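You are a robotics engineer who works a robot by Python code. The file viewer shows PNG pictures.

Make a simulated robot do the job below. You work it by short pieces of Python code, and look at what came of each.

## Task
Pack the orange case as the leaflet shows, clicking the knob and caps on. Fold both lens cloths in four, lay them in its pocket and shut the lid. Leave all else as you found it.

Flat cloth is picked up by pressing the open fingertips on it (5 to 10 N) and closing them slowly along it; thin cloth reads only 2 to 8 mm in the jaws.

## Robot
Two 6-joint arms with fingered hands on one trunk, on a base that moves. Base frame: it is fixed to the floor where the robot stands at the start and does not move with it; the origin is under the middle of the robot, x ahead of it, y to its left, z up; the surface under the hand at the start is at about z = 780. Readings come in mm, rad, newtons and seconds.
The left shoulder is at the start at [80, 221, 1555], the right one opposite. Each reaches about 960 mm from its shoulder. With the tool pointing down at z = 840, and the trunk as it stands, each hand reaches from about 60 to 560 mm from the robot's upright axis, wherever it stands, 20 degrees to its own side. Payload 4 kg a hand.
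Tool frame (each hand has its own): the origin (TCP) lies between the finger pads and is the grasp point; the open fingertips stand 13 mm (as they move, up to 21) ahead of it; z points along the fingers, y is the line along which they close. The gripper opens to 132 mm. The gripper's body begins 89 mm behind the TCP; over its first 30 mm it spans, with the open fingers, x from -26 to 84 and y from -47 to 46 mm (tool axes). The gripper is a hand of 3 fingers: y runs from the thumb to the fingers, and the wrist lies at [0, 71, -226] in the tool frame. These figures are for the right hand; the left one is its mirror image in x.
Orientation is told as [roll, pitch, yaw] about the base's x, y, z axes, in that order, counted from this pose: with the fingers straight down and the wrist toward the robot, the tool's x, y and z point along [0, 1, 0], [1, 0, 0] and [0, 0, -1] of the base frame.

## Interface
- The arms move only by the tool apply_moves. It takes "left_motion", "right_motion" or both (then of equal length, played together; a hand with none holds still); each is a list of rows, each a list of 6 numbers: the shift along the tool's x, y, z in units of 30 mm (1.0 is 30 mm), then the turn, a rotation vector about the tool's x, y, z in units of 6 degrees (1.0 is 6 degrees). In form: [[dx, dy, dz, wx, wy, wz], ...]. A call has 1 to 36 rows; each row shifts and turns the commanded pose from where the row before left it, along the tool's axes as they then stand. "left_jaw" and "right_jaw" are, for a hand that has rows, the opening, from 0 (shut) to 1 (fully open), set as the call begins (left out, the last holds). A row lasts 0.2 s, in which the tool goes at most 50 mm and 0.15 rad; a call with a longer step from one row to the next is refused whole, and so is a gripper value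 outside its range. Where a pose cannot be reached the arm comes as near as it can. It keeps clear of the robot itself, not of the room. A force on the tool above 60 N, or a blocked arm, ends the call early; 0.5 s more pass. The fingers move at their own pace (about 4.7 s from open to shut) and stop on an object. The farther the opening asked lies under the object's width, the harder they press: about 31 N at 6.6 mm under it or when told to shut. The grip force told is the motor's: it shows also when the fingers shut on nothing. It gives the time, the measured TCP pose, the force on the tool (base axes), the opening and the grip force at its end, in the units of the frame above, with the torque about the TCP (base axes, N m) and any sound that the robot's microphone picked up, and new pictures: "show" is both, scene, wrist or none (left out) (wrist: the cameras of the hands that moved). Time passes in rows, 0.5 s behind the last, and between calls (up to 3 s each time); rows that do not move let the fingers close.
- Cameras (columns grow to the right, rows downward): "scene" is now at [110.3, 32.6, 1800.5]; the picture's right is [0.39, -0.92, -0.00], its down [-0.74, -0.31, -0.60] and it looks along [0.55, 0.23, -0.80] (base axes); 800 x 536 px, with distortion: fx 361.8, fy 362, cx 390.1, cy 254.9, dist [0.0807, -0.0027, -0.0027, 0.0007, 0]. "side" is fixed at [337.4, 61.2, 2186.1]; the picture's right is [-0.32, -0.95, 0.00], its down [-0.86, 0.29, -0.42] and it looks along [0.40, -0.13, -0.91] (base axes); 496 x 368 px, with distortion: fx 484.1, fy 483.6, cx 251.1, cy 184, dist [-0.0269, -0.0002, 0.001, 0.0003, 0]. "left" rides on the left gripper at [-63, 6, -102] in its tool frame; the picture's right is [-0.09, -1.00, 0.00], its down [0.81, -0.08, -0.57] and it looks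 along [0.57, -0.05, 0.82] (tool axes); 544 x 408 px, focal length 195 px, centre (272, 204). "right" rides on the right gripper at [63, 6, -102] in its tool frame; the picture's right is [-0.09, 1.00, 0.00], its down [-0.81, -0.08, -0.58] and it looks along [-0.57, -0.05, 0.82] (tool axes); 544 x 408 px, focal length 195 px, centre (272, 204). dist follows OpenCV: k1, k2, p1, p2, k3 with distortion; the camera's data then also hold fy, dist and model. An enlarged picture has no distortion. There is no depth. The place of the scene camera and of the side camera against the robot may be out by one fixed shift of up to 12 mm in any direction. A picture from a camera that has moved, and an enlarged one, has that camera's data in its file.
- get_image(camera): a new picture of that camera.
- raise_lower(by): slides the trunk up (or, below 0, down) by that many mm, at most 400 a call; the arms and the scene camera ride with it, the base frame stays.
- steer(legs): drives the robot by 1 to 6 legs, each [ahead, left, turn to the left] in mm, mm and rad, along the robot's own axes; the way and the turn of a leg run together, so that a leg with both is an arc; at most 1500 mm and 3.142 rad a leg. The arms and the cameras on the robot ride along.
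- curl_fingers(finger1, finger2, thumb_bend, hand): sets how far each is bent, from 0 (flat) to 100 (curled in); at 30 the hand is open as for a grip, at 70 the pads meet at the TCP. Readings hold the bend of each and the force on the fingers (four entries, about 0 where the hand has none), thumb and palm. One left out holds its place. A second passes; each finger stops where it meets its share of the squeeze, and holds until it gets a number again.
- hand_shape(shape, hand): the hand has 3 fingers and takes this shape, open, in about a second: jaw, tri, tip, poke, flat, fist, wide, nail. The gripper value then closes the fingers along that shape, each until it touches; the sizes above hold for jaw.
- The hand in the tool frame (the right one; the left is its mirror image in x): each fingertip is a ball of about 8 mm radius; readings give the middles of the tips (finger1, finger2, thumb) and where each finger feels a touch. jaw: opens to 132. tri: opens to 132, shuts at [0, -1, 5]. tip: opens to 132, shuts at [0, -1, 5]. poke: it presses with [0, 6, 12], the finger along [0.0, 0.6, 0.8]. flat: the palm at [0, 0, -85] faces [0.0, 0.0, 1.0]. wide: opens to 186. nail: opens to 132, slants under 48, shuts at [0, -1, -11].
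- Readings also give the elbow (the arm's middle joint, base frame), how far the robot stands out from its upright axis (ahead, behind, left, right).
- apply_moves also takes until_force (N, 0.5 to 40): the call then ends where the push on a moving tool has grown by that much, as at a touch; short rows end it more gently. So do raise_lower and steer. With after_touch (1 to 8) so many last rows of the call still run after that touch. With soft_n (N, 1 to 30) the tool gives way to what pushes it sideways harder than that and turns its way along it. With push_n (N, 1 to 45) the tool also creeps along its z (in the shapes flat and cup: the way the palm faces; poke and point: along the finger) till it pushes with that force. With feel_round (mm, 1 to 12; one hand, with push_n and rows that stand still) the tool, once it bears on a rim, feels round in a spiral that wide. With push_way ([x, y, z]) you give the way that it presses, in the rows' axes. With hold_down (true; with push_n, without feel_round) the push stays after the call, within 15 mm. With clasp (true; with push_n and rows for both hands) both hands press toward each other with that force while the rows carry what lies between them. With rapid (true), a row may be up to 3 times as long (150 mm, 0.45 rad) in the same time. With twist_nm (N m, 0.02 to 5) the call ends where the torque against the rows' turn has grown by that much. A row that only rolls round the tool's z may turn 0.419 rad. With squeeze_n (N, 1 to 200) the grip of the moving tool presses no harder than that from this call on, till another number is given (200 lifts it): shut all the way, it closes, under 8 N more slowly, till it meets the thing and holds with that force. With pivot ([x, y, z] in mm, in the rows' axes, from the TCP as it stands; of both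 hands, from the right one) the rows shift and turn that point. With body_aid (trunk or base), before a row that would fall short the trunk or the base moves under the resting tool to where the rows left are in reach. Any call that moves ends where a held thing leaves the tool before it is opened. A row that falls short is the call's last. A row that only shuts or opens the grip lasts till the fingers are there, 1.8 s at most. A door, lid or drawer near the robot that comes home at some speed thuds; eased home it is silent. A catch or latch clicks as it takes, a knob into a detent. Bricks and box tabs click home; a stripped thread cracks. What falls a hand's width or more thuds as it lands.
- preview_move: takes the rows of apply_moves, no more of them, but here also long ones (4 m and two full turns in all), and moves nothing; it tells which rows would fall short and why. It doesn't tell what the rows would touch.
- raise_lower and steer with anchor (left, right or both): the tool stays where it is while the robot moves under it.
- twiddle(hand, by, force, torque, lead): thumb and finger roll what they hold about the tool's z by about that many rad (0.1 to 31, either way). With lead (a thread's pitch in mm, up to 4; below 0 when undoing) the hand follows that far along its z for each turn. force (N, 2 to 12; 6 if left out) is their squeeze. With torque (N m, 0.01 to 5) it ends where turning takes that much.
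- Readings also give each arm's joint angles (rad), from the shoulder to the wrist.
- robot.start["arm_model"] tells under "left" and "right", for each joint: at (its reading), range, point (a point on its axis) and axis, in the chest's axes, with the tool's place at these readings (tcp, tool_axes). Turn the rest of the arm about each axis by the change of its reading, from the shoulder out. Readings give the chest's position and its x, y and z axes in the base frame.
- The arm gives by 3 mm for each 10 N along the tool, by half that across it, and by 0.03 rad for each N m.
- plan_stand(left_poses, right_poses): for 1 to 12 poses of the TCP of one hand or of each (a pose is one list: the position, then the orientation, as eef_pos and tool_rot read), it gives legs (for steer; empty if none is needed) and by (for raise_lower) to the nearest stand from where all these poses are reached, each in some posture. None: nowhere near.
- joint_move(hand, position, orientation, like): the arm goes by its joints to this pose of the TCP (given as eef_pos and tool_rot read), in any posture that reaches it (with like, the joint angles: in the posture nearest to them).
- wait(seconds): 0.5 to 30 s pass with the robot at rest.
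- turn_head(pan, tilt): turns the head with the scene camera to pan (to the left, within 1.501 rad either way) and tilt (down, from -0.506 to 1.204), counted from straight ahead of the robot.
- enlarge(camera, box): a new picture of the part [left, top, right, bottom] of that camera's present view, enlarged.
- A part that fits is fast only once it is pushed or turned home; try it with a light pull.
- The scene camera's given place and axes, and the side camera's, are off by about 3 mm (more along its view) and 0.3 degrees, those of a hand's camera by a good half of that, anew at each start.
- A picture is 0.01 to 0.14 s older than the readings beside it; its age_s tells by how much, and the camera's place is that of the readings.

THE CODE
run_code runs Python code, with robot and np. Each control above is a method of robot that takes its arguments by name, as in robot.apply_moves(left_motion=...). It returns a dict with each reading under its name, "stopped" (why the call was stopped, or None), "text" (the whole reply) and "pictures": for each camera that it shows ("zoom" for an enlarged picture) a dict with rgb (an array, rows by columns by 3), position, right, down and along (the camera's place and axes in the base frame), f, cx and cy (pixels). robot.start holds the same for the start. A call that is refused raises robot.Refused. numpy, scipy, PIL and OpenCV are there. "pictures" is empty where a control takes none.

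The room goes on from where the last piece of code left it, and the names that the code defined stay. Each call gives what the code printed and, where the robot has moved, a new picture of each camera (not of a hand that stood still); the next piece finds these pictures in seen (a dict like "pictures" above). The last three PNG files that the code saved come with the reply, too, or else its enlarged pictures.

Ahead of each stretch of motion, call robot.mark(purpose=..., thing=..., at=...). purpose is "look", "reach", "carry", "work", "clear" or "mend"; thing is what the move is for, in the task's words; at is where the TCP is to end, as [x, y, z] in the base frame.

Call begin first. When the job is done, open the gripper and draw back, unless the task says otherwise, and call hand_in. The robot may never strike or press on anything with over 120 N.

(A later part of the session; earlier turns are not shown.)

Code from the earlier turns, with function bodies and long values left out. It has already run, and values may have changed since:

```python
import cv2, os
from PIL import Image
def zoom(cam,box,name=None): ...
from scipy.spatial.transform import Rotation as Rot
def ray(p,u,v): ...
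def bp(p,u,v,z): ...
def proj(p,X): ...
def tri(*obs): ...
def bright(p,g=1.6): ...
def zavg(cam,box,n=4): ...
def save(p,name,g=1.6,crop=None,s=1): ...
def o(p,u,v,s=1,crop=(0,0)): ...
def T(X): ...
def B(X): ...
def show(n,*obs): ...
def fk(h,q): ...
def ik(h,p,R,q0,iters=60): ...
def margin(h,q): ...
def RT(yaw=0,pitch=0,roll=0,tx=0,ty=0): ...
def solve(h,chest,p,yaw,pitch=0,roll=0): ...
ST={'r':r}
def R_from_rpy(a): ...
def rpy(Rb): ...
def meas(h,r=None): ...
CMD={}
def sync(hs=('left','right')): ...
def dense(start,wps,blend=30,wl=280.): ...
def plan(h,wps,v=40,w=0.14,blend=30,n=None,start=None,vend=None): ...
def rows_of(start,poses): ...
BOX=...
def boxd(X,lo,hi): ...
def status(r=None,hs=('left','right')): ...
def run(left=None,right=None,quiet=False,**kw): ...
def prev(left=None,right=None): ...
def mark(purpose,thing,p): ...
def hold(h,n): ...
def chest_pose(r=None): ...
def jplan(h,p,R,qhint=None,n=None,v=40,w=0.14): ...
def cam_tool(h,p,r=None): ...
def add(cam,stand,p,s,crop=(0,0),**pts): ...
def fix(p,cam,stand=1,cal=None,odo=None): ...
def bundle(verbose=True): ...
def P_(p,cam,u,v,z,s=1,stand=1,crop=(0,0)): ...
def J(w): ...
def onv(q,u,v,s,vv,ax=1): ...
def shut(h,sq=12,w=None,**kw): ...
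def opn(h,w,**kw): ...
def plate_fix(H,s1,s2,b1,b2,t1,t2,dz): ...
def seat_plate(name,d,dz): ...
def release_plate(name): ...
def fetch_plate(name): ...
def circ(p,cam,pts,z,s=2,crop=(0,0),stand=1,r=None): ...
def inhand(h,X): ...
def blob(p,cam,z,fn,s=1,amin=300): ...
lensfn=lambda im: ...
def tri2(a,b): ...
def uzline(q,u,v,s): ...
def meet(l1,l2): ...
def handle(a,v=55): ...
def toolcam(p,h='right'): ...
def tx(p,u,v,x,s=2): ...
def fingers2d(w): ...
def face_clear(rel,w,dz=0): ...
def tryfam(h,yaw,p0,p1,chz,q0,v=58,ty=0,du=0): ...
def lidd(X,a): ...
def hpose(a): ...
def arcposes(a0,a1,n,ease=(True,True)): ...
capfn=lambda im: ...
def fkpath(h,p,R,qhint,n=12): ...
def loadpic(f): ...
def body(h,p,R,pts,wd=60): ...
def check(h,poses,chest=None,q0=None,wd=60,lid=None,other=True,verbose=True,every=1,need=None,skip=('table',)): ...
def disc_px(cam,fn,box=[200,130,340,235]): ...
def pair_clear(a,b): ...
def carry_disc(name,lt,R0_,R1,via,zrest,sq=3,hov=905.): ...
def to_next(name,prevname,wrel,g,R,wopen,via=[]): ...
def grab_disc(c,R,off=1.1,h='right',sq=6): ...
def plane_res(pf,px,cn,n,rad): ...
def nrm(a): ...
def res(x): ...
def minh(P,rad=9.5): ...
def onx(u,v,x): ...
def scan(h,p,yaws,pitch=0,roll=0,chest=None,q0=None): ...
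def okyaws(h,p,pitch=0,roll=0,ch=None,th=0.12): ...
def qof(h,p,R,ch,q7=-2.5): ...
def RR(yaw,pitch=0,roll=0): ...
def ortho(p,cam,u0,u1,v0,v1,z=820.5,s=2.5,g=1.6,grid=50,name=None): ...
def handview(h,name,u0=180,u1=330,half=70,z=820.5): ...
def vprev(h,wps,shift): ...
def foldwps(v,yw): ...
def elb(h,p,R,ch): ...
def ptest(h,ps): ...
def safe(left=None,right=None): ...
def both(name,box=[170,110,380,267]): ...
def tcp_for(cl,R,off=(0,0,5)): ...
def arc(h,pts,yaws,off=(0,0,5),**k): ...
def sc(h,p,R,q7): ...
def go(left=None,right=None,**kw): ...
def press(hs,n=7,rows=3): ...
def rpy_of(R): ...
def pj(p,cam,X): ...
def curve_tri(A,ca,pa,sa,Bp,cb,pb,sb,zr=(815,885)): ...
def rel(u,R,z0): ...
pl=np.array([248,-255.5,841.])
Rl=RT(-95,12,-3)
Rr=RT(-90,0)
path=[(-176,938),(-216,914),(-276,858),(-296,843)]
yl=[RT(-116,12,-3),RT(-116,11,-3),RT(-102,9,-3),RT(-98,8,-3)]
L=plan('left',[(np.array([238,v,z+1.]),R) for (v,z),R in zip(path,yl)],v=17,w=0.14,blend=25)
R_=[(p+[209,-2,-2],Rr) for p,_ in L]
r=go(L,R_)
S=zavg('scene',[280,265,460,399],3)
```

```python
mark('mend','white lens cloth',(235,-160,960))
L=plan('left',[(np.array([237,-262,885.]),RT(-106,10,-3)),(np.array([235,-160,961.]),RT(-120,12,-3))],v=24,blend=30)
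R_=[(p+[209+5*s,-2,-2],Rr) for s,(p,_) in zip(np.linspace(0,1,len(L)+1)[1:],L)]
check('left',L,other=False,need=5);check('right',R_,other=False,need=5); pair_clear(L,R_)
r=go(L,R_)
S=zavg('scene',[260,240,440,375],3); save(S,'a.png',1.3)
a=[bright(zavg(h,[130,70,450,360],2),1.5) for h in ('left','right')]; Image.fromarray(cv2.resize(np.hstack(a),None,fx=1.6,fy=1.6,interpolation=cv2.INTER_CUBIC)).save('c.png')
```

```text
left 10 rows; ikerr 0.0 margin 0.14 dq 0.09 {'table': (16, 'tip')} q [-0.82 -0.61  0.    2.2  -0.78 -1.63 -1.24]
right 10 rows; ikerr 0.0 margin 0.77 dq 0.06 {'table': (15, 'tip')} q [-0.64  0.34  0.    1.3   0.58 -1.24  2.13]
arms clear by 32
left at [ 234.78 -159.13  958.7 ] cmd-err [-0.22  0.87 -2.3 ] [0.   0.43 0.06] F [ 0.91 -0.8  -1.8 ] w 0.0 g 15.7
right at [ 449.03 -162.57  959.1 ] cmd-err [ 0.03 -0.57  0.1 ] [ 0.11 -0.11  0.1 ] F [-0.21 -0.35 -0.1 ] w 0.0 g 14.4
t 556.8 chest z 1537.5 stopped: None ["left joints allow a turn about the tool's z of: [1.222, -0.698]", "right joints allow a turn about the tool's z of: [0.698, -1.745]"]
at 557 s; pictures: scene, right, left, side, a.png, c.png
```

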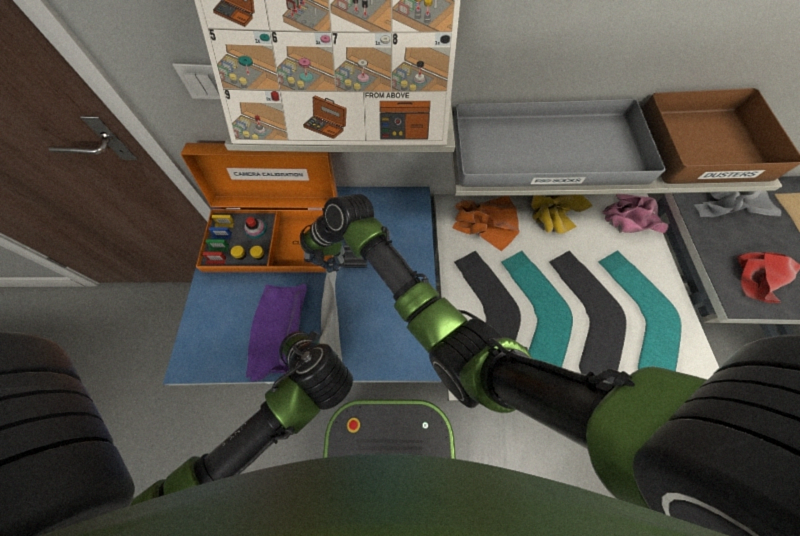

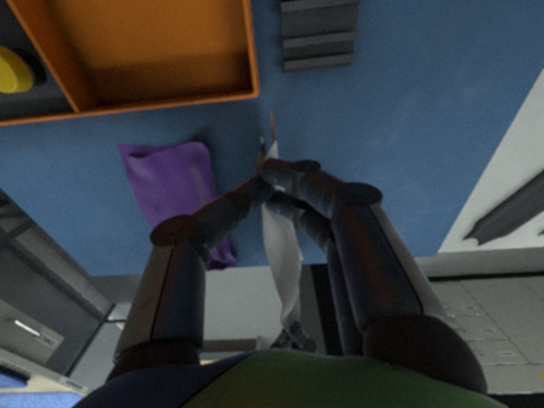

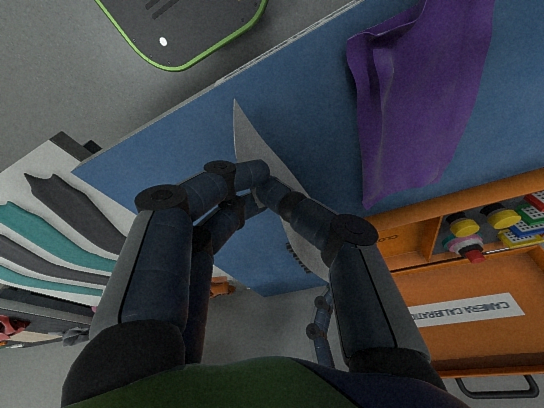

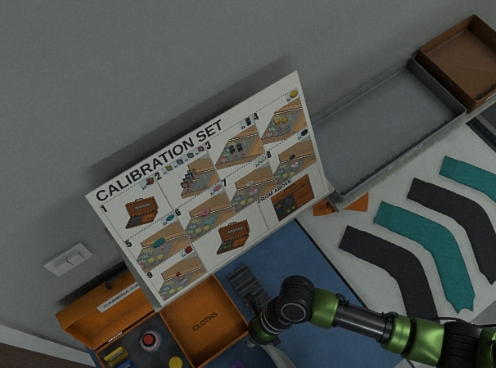

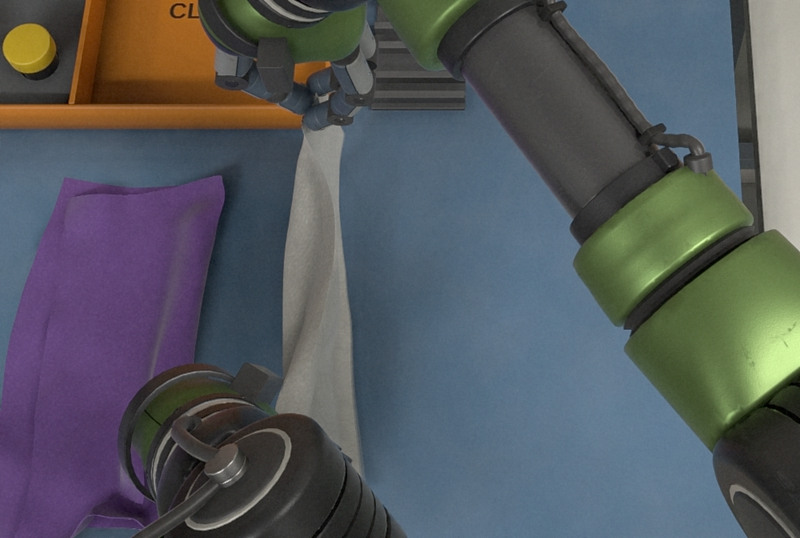

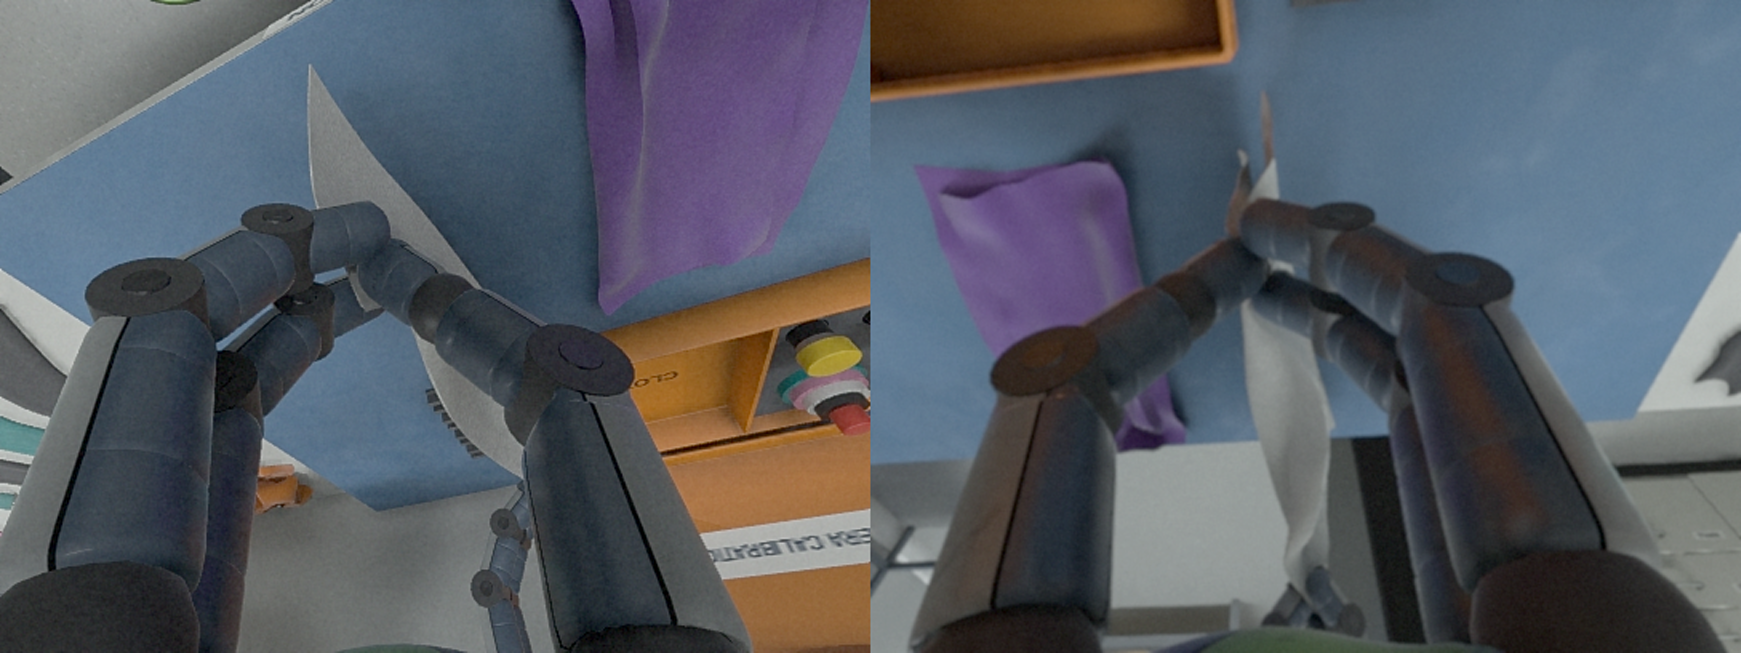

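```python
ZR=zavg('right',[230,100,330,175],4); ZL=zavg('left',[200,85,330,183],4)
a=bright(ZL,1.5); b=bright(ZR,1.7); Image.fromarray(cv2.resize(np.hstack([a,b]),None,fx=1.5,fy=1.5,interpolation=cv2.INTER_CUBIC)).save('a.png')
PR=robot.get_image(camera='right')['pictures']['right']; PL=robot.get_image(camera='left')['pictures']['left']
for z in (825,835,845,855): print(z,'R half',P_(PR,'right',273,114,z),'L half',P_(PR,'right',262,137,z),'near',P_(PL,'left',234,98,z))
D=zavg('side',[230,300,330,368],4); save(D,'b.png',1.3,s=1.5)
S=zavg('scene',[305,250,365,370],4); save(S,'c.png',1.3,s=1.5)
```

```text
825 R half [ 468.21 -165.42  825.  ] L half [ 444.23 -150.09  825.  ] near [ 211.57 -186.39  825.  ]
835 R half [ 470.03 -165.56  835.  ] L half [ 447.07 -150.87  835.  ] near [ 209.16 -183.71  835.  ]
845 R half [ 471.86 -165.7   845.  ] L half [ 449.91 -151.66  845.  ] near [ 206.76 -181.03  845.  ]
855 R half [ 473.68 -165.83  855.  ] L half [ 452.74 -152.45  855.  ] near [ 204.36 -178.35  855.  ]
at 557 s; pictures: a.png, b.png, c.png
```

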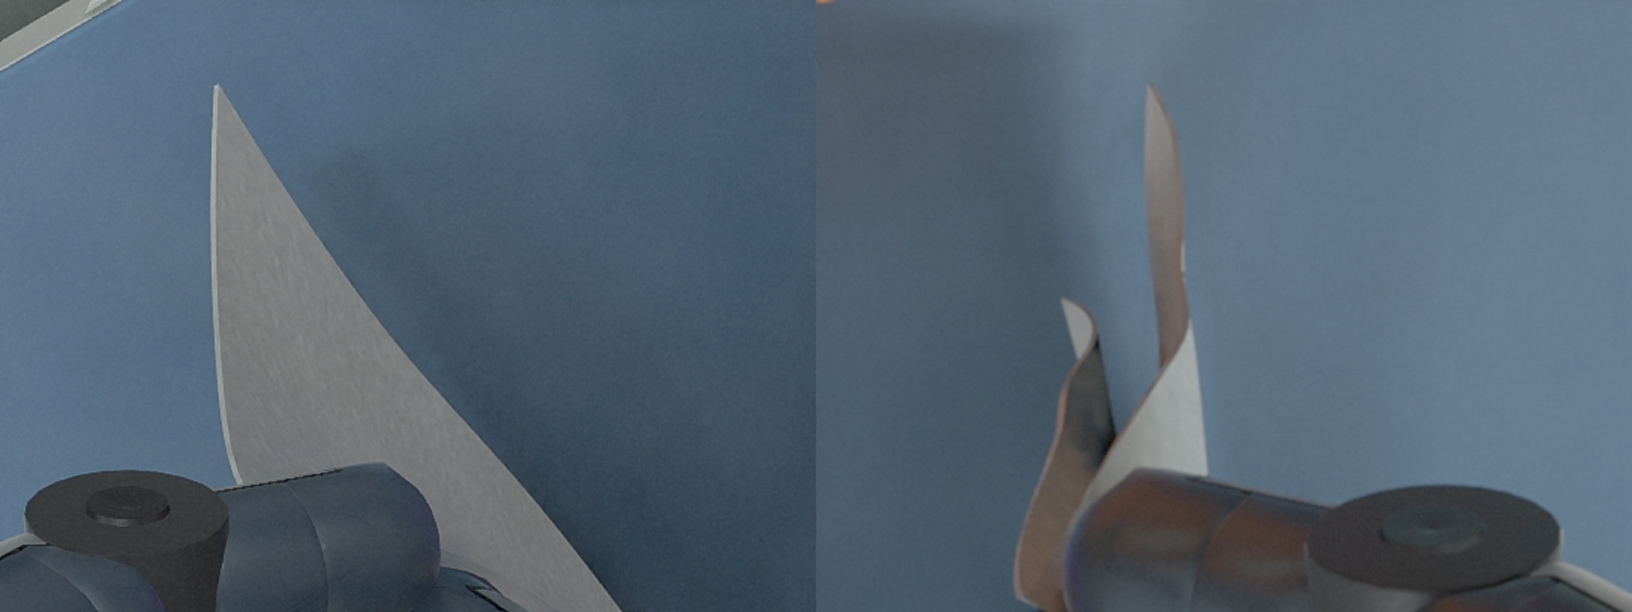

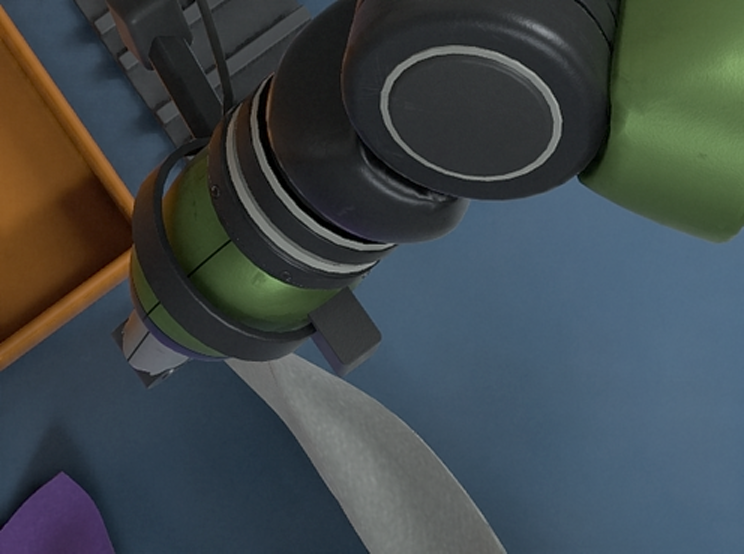

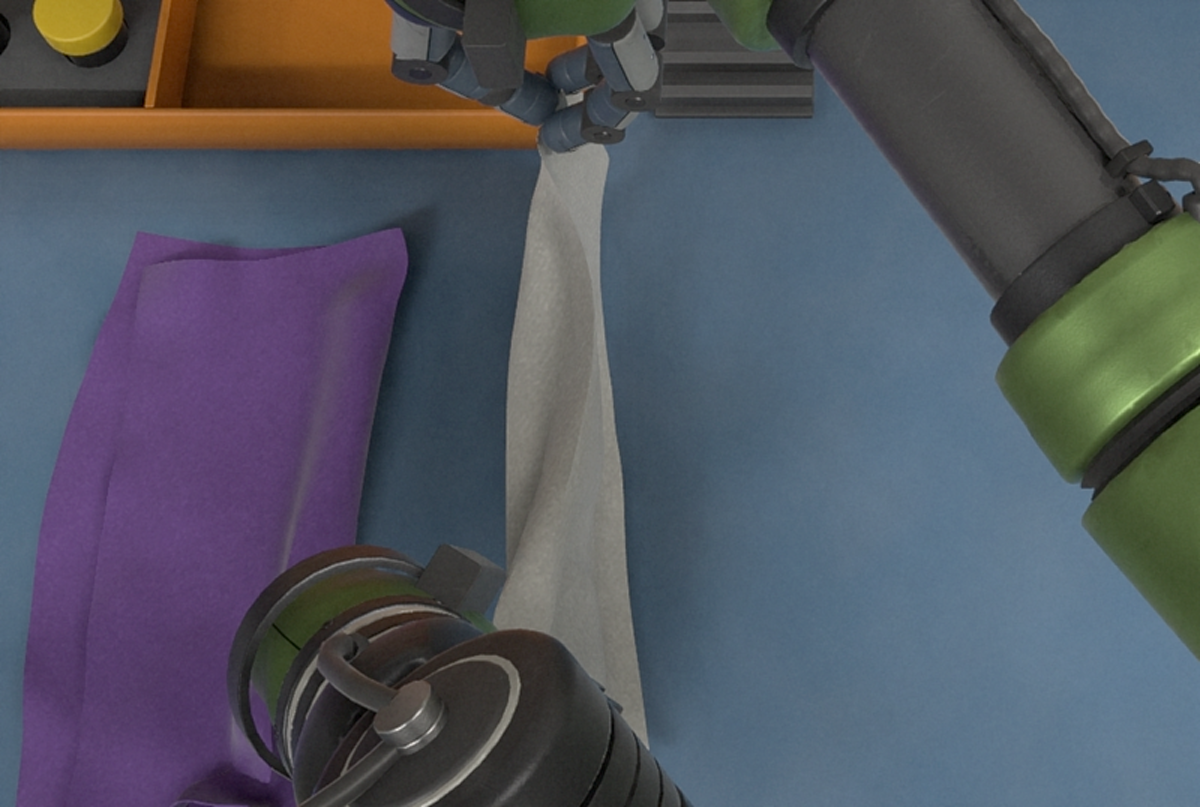

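```python
mark('mend','white lens cloth',(234,-166,950))
L=plan('left',[(np.array([234,-164,954.]),RT(-128,12,12))],v=17,w=0.1)
R_=plan('right',[(np.array([450,-168,955.]),RT(-90,0,5))],v=17,n=len(L))
check('left',L,other=False,need=5);check('right',R_,other=False,need=5); pair_clear(L,R_)
r=go(L,R_)
a=[bright(zavg(h,[130,50,450,340],2),1.5) for h in ('left','right')]; Image.fromarray(cv2.resize(np.hstack(a),None,fx=1.6,fy=1.6,interpolation=cv2.INTER_CUBIC)).save('c.png')
ZL=zavg('left',[150,40,450,265],3); ortho(ZL,'left',170,330,-260,-60,z=840,s=4,g=1.3,grid=20,name='a.png')
```

```text
left 5 rows; ikerr 0.0 margin 0.14 dq 0.07 {} q [-1.03 -0.48  0.    2.05 -0.96 -1.87 -1.32]
right 5 rows; ikerr 0.0 margin 0.77 dq 0.03 {} q [-0.6   0.3   0.    1.33  0.68 -1.21  2.06]
arms clear by 66
left at [ 234.48 -163.54  951.  ] cmd-err [ 0.48  0.46 -3.  ] [-0.    0.23  0.23] F [-0.01 -0.73 -0.7 ] w 0.0 g 16.4
right at [ 450.4  -168.74  954.8 ] cmd-err [ 0.4  -0.74 -0.2 ] [-0.02  0.17  0.  ] F [0.4 0.3 0.4] w 0.0 g 15.1
t 558.6 chest z 1537.5 stopped: None ["left joints allow a turn about the tool's z of: [1.571, -0.175]", "right joints allow a turn about the tool's z of: [0.698, -1.745]"]
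at 559 s; pictures: scene, right, left, side, c.png, a.png
```

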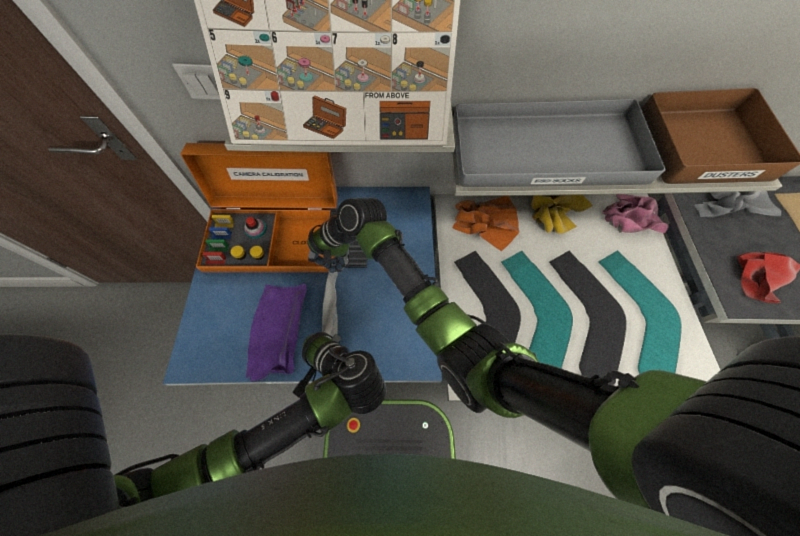

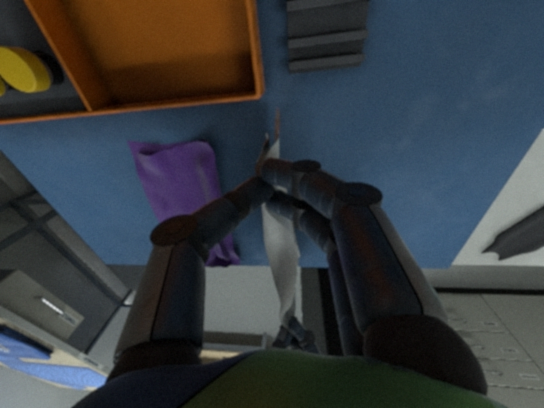

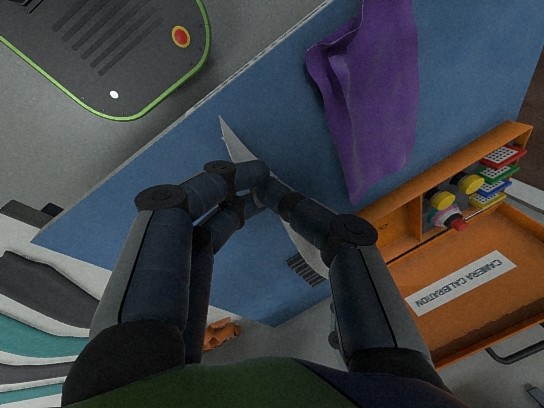

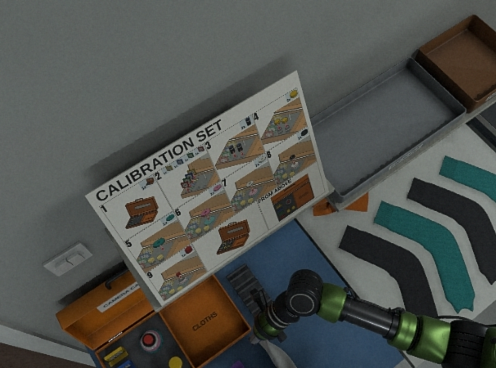

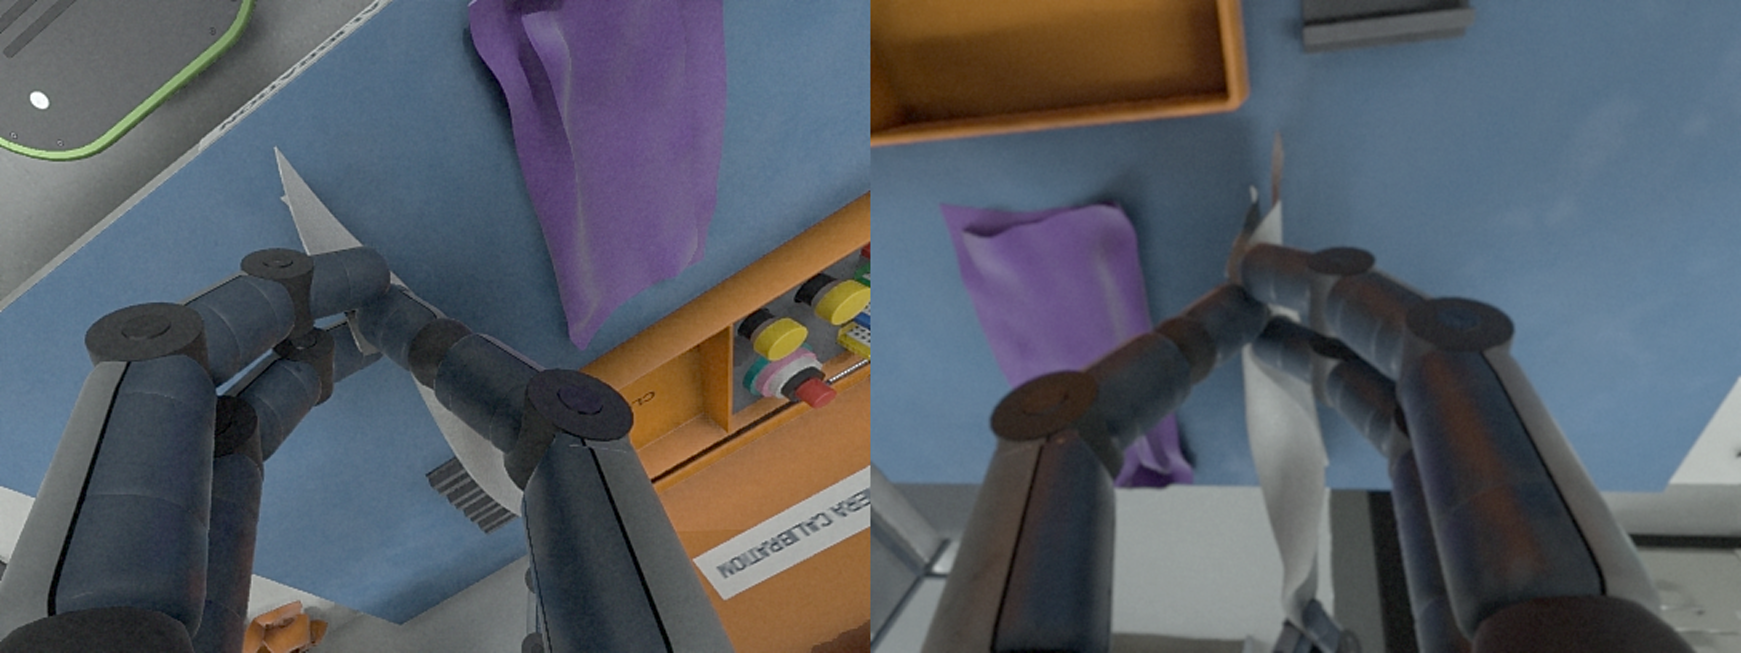

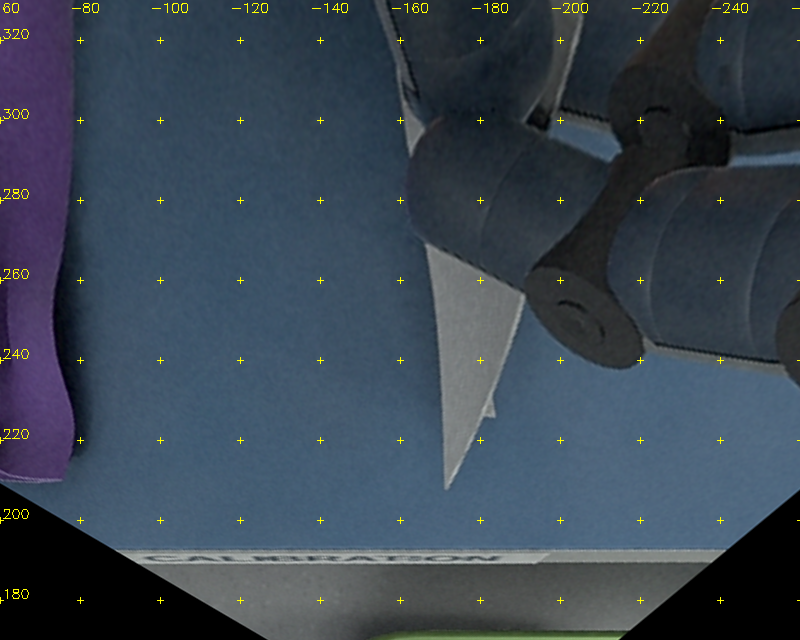

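```python
mark('carry','white lens cloth',(236,-314,843))
path=[(-176,940),(-232,920),(-294,860),(-314,844)]
yl=[RT(-130,12,12),RT(-132,11,9),RT(-116,9,0),RT(-106,8,-3)]
L=plan('left',[(np.array([235,v,z+1.]),R) for (v,z),R in zip(path,yl)],v=17,w=0.14,blend=25)
R_=[(p+[215,-3,-2],RT(-90,0,5*(1-s))) for s,(p,_) in zip(np.linspace(0,1,len(L)+1)[1:],L)]
check('left',L,other=False,need=5);check('right',R_,other=False,need=5); pair_clear(L,R_)
r=go(L,R_)
S=zavg('scene',[280,265,460,399],3)
ortho(S,'scene',180,490,-400,-80,z=823,s=2.5,g=1.2,name='b.png')
both('c.png',[100,40,544,373])
```

```text
left 13 rows; ikerr 0.0 margin 0.14 dq 0.08 {'table': (8, 'tip')} q [-1.11 -0.16  0.    1.56 -0.56 -1.83 -0.72]
right 13 rows; ikerr 0.0 margin 0.77 dq 0.04 {'table': (7, 'tip')} q [-0.35  0.18  0.    1.18  0.71 -1.19  1.7 ]
arms clear by 30
left at [ 235.06 -312.96  842.1 ] cmd-err [ 0.06  1.04 -2.9 ] [-0.    0.1  -0.03] F [ 1.83 -0.87 -0.4 ] w 0.0 g 15.6
right at [ 449.54 -317.73  842.6 ] cmd-err [-0.46 -0.73 -0.4 ] [0.23 0.11 0.1 ] F [ 0.38 -0.12  0.  ] w 0.0 g 14.4
t 562.6 chest z 1537.5 stopped: None ["left joints allow a turn about the tool's z of: [2.094, -3.84]", "right joints allow a turn about the tool's z of: [0.873, -3.491]"]
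at 563 s; pictures: scene, right, left, side, b.png, c.png
```

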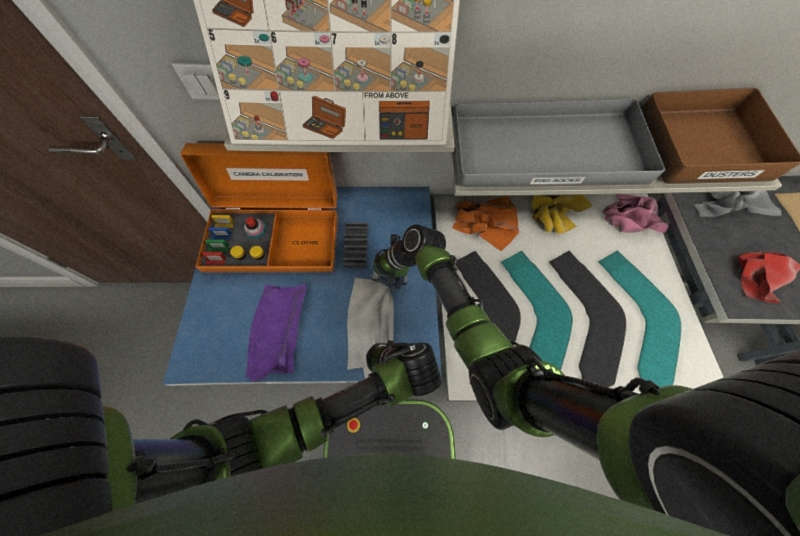

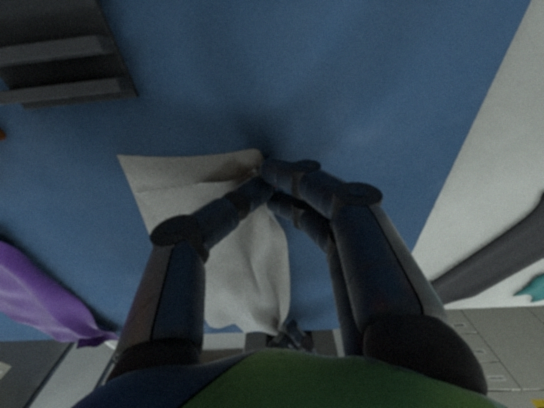

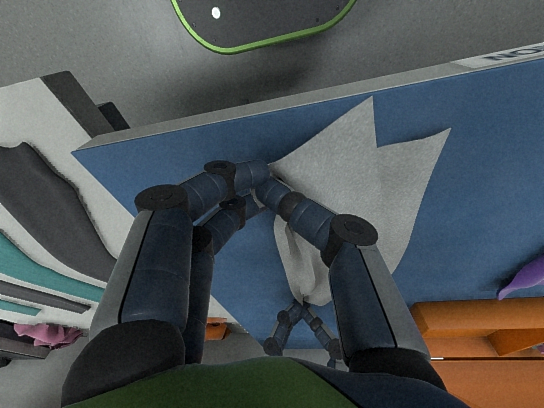

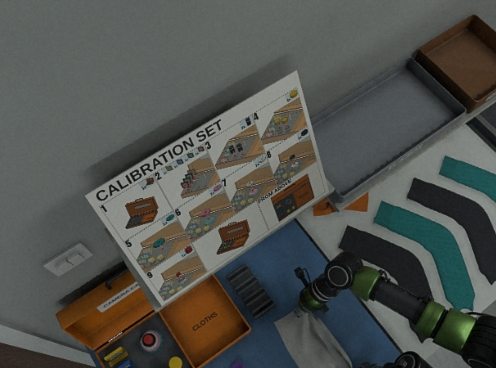

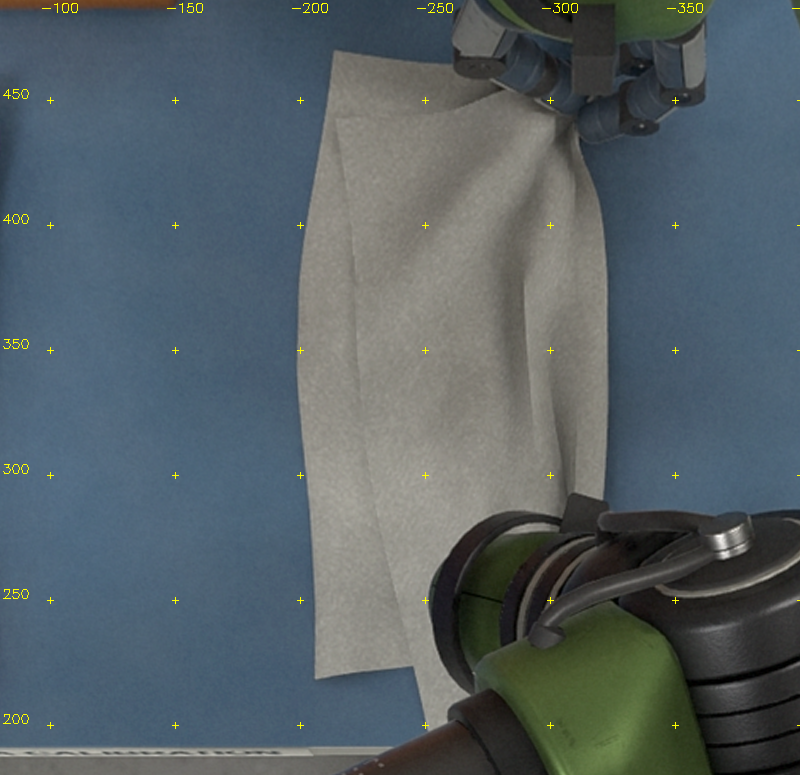

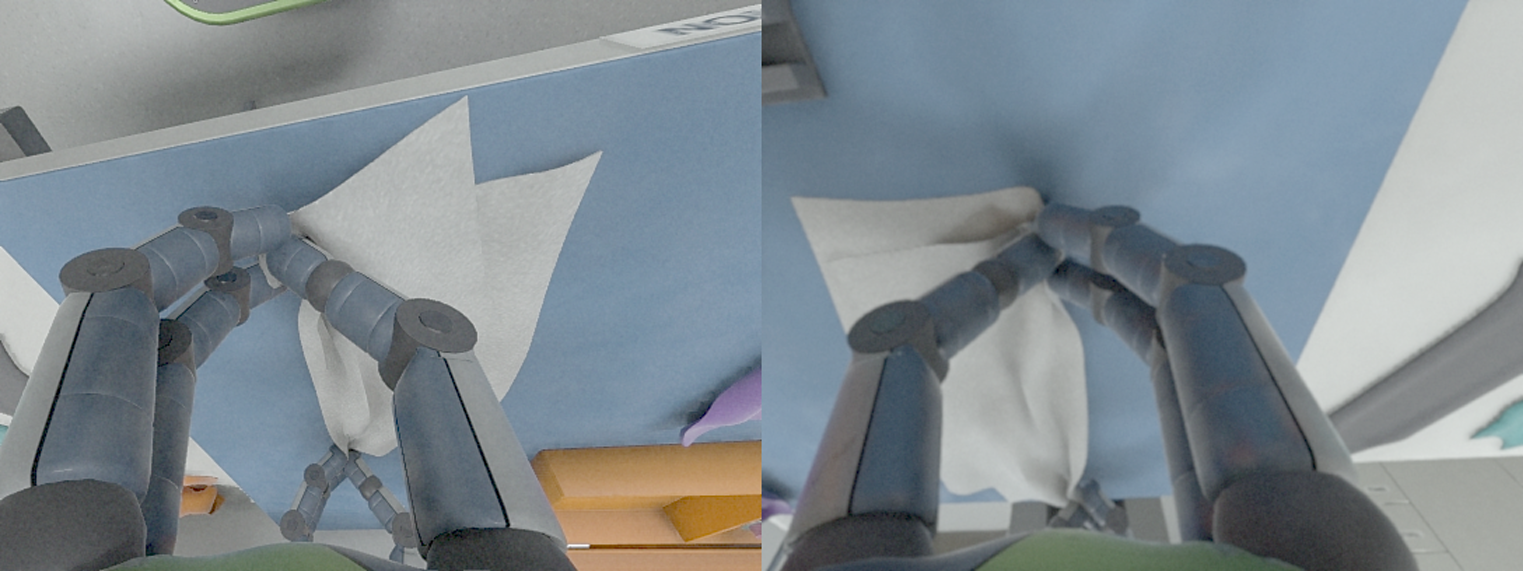

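```python
mark('work','white lens cloth',(238,-300,837))
Rl=RT(-102,6,-8)
r=go([(np.array([235,-313,841.]),RT(-104,7,-5.5)),(np.array([235,-313,838.]),Rl)],None)
press(['left'],3.5)
p0=CMD['left'][0].copy()
L=hold('left',6)+[(p0+np.array([3,13,0])*k/4,CMD['left'][1]) for k in range(1,5)]
r=run(L,None,left_jaw=J(38),push_n=3.5)
S=zavg('scene',[280,265,460,399],3)
ortho(S,'scene',180,490,-400,-80,z=823,s=2.5,g=1.2,name='b.png')
both('c.png',[100,40,544,373])
```

```text
left at [ 235.53 -312.79  836.5 ] cmd-err [ 0.53  0.21 -1.5 ] [ 0.3   0.3  -0.09] F [ 3.27 -0.26  3.2 ] w 0.0 g 16.3
t 563.5 chest z 1537.5 stopped: None ["left joints allow a turn about the tool's z of: [1.92, -3.84]"]
left at [ 235.5  -312.89  836.5 ] cmd-err [0. 0. 0.] [0. 0. 0.] F [ 3.68 -0.28  3.1 ] w 0.0 g 15.5
t 564.2 chest z 1537.5 stopped: None ["left joints allow a turn about the tool's z of: [1.92, -3.84]"]
left at [ 237.53 -300.02  838.8 ] cmd-err [-0.97 -0.13  2.3 ] [ 0.15  0.14 -0.02] F [ 0.35 -2.3   3.6 ] w 39.6 g 0.0
t 567.3 chest z 1537.5 stopped: None ["left joints allow a turn about the tool's z of: [1.92, -3.84]"]
at 567 s; pictures: scene, left, side, b.png, c.png
```

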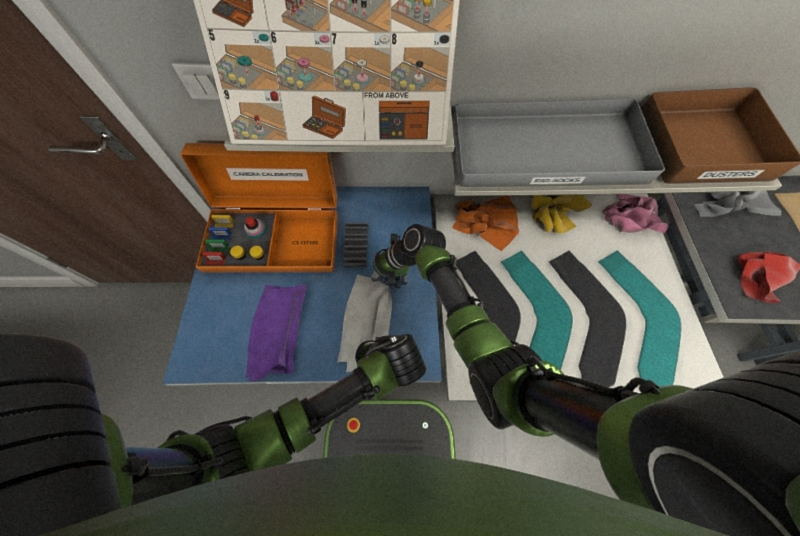

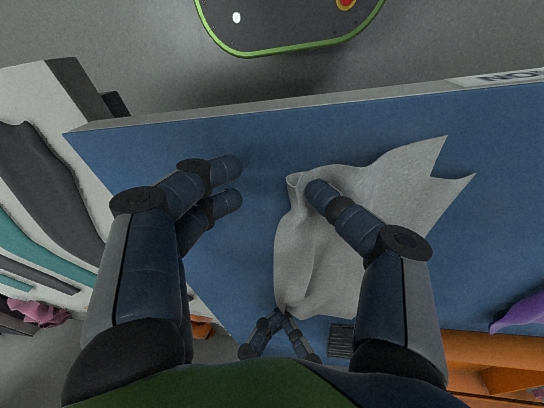

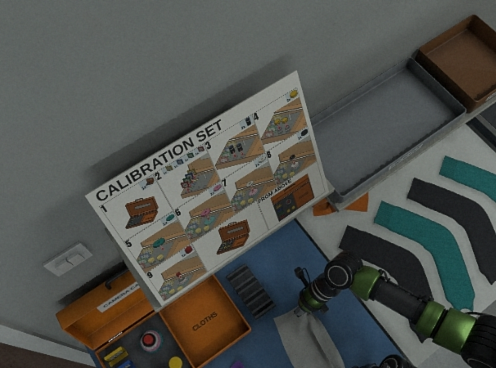

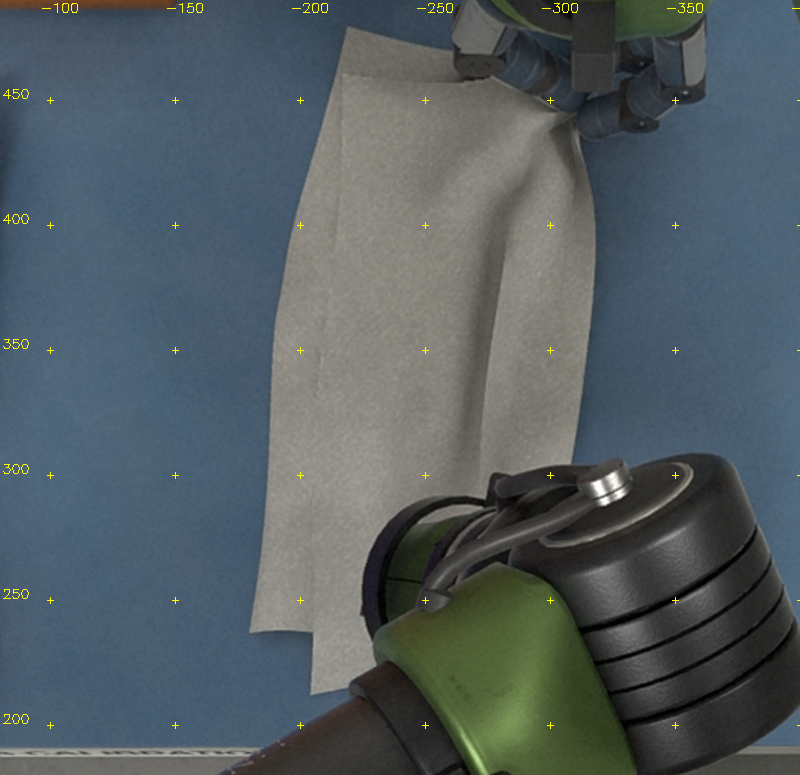

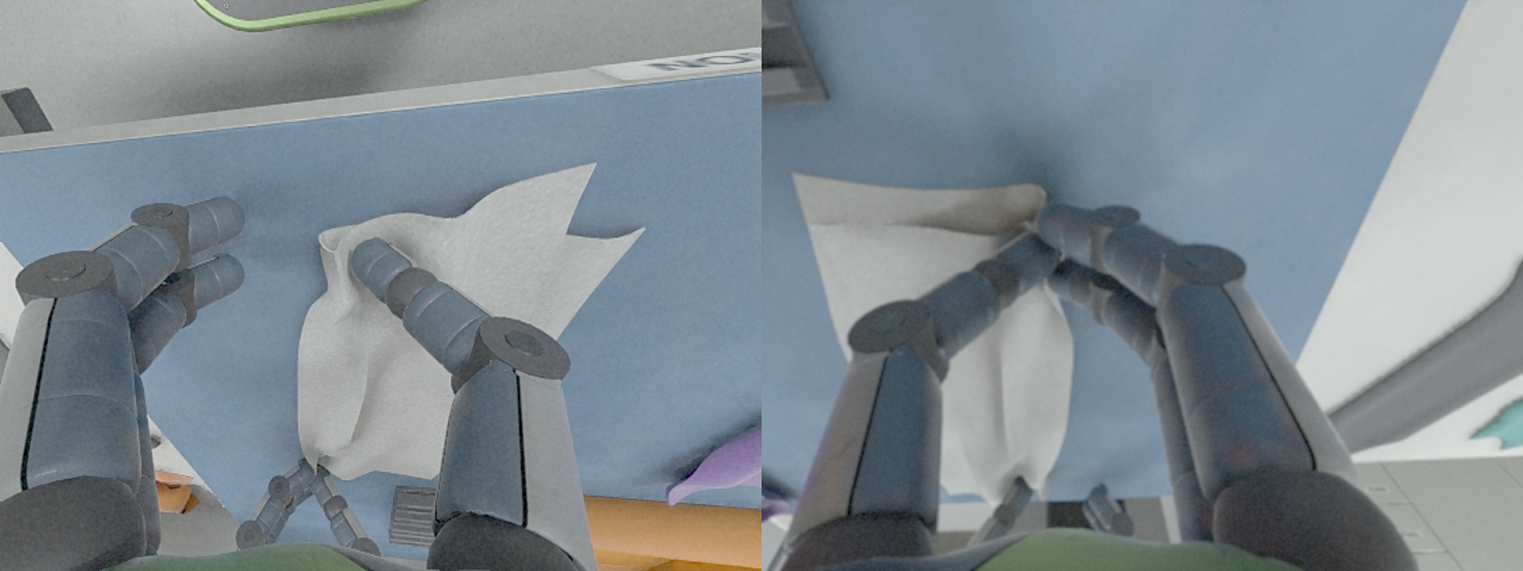

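```python
mark('reach','white lens cloth',(335,-185,905))
r=run(hold('left',1)+[(CMD['left'][0]+[0,0,6*k],CMD['left'][1]) for k in (1,2,3)],[(CMD['right'][0]+[0,-3*k,0],CMD['right'][1]) for k in (1,2,3,4)],right_jaw=J(38))
L=plan('left',[(np.array([245,-285,895.]),RT(-115,8,-8)),(np.array([335,-185,905.]),RT(-184,0,-8))],v=30,w=0.145,blend=25)
R_=plan('right',[(np.array([448,-334,880.]),RT(-90,0)),(np.array([420,-370,915.]),RT(-60,10))],v=16,w=0.1,blend=20,n=len(L))
check('left',L,other=False,need=5);check('right',R_,other=False,need=5); pair_clear(L,R_)
r=go(L,R_)
ZL=zavg('left',[40,20,504,368],3); ortho(ZL,'left',190,490,-350,-150,z=823,s=3,g=1.3,grid=20,name='a.png')
print({k:v for k,v in BOX.items()})
```

```text
left at [ 237.43 -298.63  855.1 ] cmd-err [-0.1   1.39 -1.7 ] [-0.11  0.03  0.  ] F [ 0.8  -0.45 -1.3 ] w 38.8 g 0.0
right at [ 450.55 -329.21  843.1 ] cmd-err [ 0.55 -0.21  0.1 ] [0.29 0.11 0.1 ] F [0.37 0.2  0.  ] w 38.4 g 0.0
t 568.6 chest z 1537.5 stopped: None ["left joints allow a turn about the tool's z of: [1.92, -3.84]", "right joints allow a turn about the tool's z of: [0.873, -3.316]"]
left 12 rows; ikerr 0.0 margin 0.09 dq 0.3 {'table': (30, 'tip')} q [-0.25 -0.41  0.    1.94 -0.01 -0.81 -2.91]
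right 12 rows; ikerr 0.0 margin 0.37 dq 0.06 {'table': (13, 'tip')} q [-0.27  0.01  0.    1.61  0.63 -1.64  1.3 ]
arms clear by 50
left at [ 335.58 -183.39  903.3 ] cmd-err [ 0.58  1.61 -1.7 ] [-0.34 -0.11  0.38] F [ 0.   0.  -0.3] w 39.6 g 0.1
right at [ 420.18 -370.68  915.  ] cmd-err [ 0.18 -0.68 -0.  ] [ 0.01 -0.03  0.11] F [-0.09 -0.29  0.3 ] w 38.4 g 0.2
t 571.5 chest z 1537.5 stopped: None ["left joints allow a turn about the tool's z of: [0.0, -1.92]", "right joints allow a turn about the tool's z of: [1.571, -0.698]"]
{'wall': ([797, -3000, 0], [900, 3000, 3000]), 'table': ([200, -442, 790], [796, 240, 819.5]), 'shelf': ([579, -448, 1203], [800, 15, 1226]), 'leaflet': ([590, -435, 1226], [800, 0, 1290]), 'leaflet2': ([635, -435, 1300], [800, 0, 1500]), 'trayshelf': ([572, -1300, 1065], [800, -455, 1160]), 'bracket': ([770, -470, 1000], [800, -440, 1100]), 'case': ([488, -152, 819.5], [677, 218, 857]), 'switch': ([788, 66, 1145], [805, 160, 1235]), 'doorhandle': ([730, 320, 1020], [800, 480, 1090]), 'doorframe': ([778, 240, 0], [800, 330, 2100]), 'brk1': ([786, -9, 1104], [805, 9, 1206]), 'brk2': ([600, -9, 1188], [805, 9, 1206])}
at 572 s; pictures: scene, right, left, side, a.png
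```

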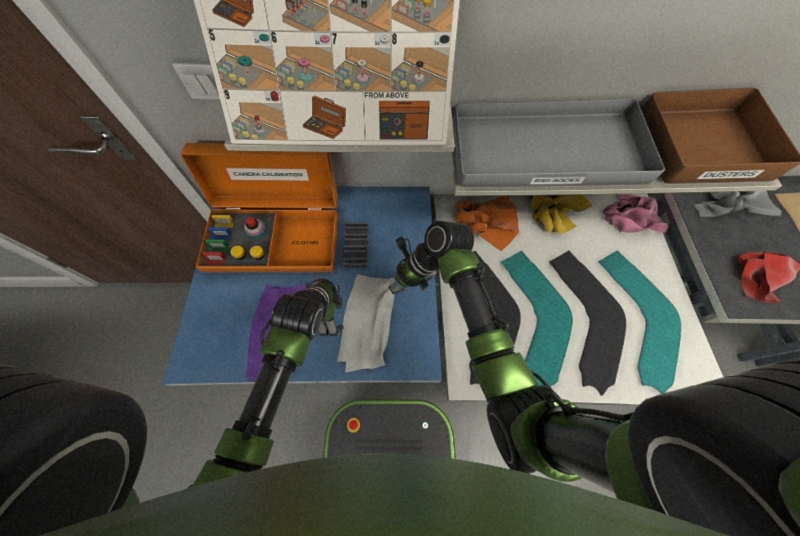

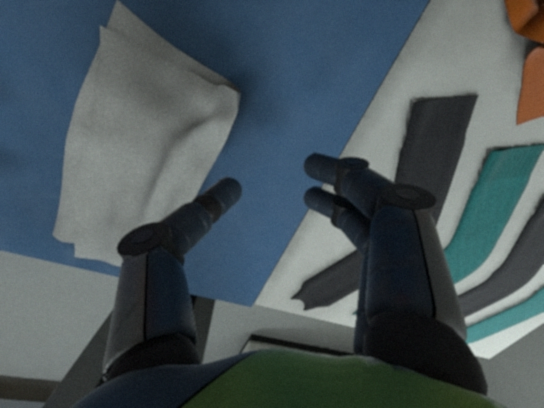

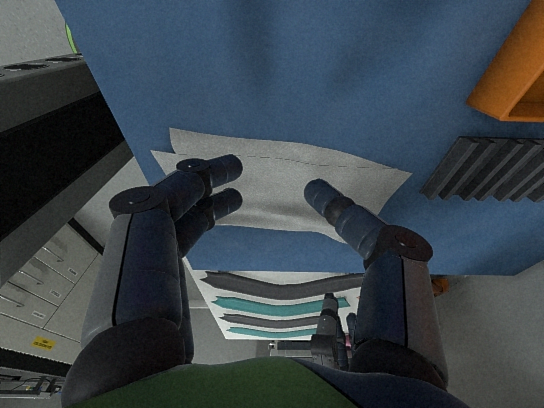

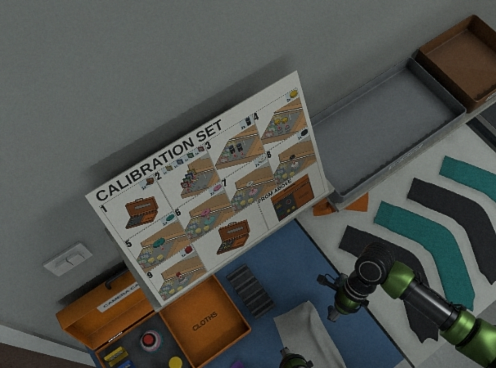

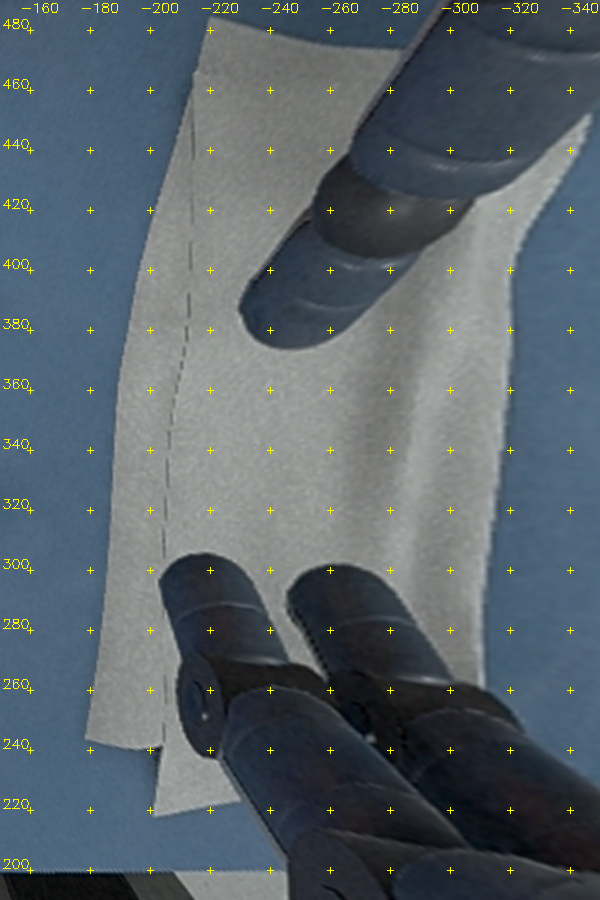

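```python
ch=chest_pose(); pt=np.array([348,-345,915.]); Rt_=RT(174,0,10)
q1,m=qof('right',pt,Rt_,ch,-2.5); q0=np.array(ST['r']['right_joint angles']); print(q0,q1,m)
cp,cR=ch; po,Ro,pts,_=fk('left',ST['r']['left_joint angles']); oth=body('left',cR@po+cp,cR@Ro,pts@cR.T+cp)
for s in np.linspace(0,1,13):
    q=q0+(q1-q0)*s; p,R,pts,_=fk('right',q); p=cR@p+cp; R=cR@R; X,rad,names=body('right',p,R,pts@cR.T+cp,40)
    ds={k:(boxd(X,*b)-rad).min() for k,b in BOX.items()}; ds['other']=((np.linalg.norm(X[:,None]-oth[0][None],axis=2)-oth[1][None]).min(1)-rad).min()
    print(round(s,2),p,{k:round(v) for k,v in ds.items() if v<70})
```

```text
[-0.27  0.    0.    1.63  0.63 -1.64  1.3 ] [-0.59 -0.26  0.    1.86 -0.37 -1.   -2.27] 0.7007594837225135
0.0 [ 416.91 -370.91  916.5 ] {}
0.08 [ 441.62 -362.42  918.82] {}
0.17 [ 460.   -348.95  926.81] {}
0.25 [ 469.92 -331.43  937.69] {}
0.33 [ 470.32 -311.71  948.51] {}
0.42 [ 461.37 -292.34  956.57] {}
0.5 [ 444.51 -276.26  959.91] {}
0.58 [ 422.33 -266.27  957.66] {'other': 46}
0.67 [ 398.18 -264.63  950.23] {'other': 38}
0.75 [ 375.7  -272.53  939.3 ] {'other': 44}
0.83 [ 358.32 -289.84  927.57] {'other': 69}
0.92 [ 348.62 -314.98  918.35] {}
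1.0 [ 348.   -345.03  915.01] {}
at 572 s; pictures: none, as the robot has not moved
```

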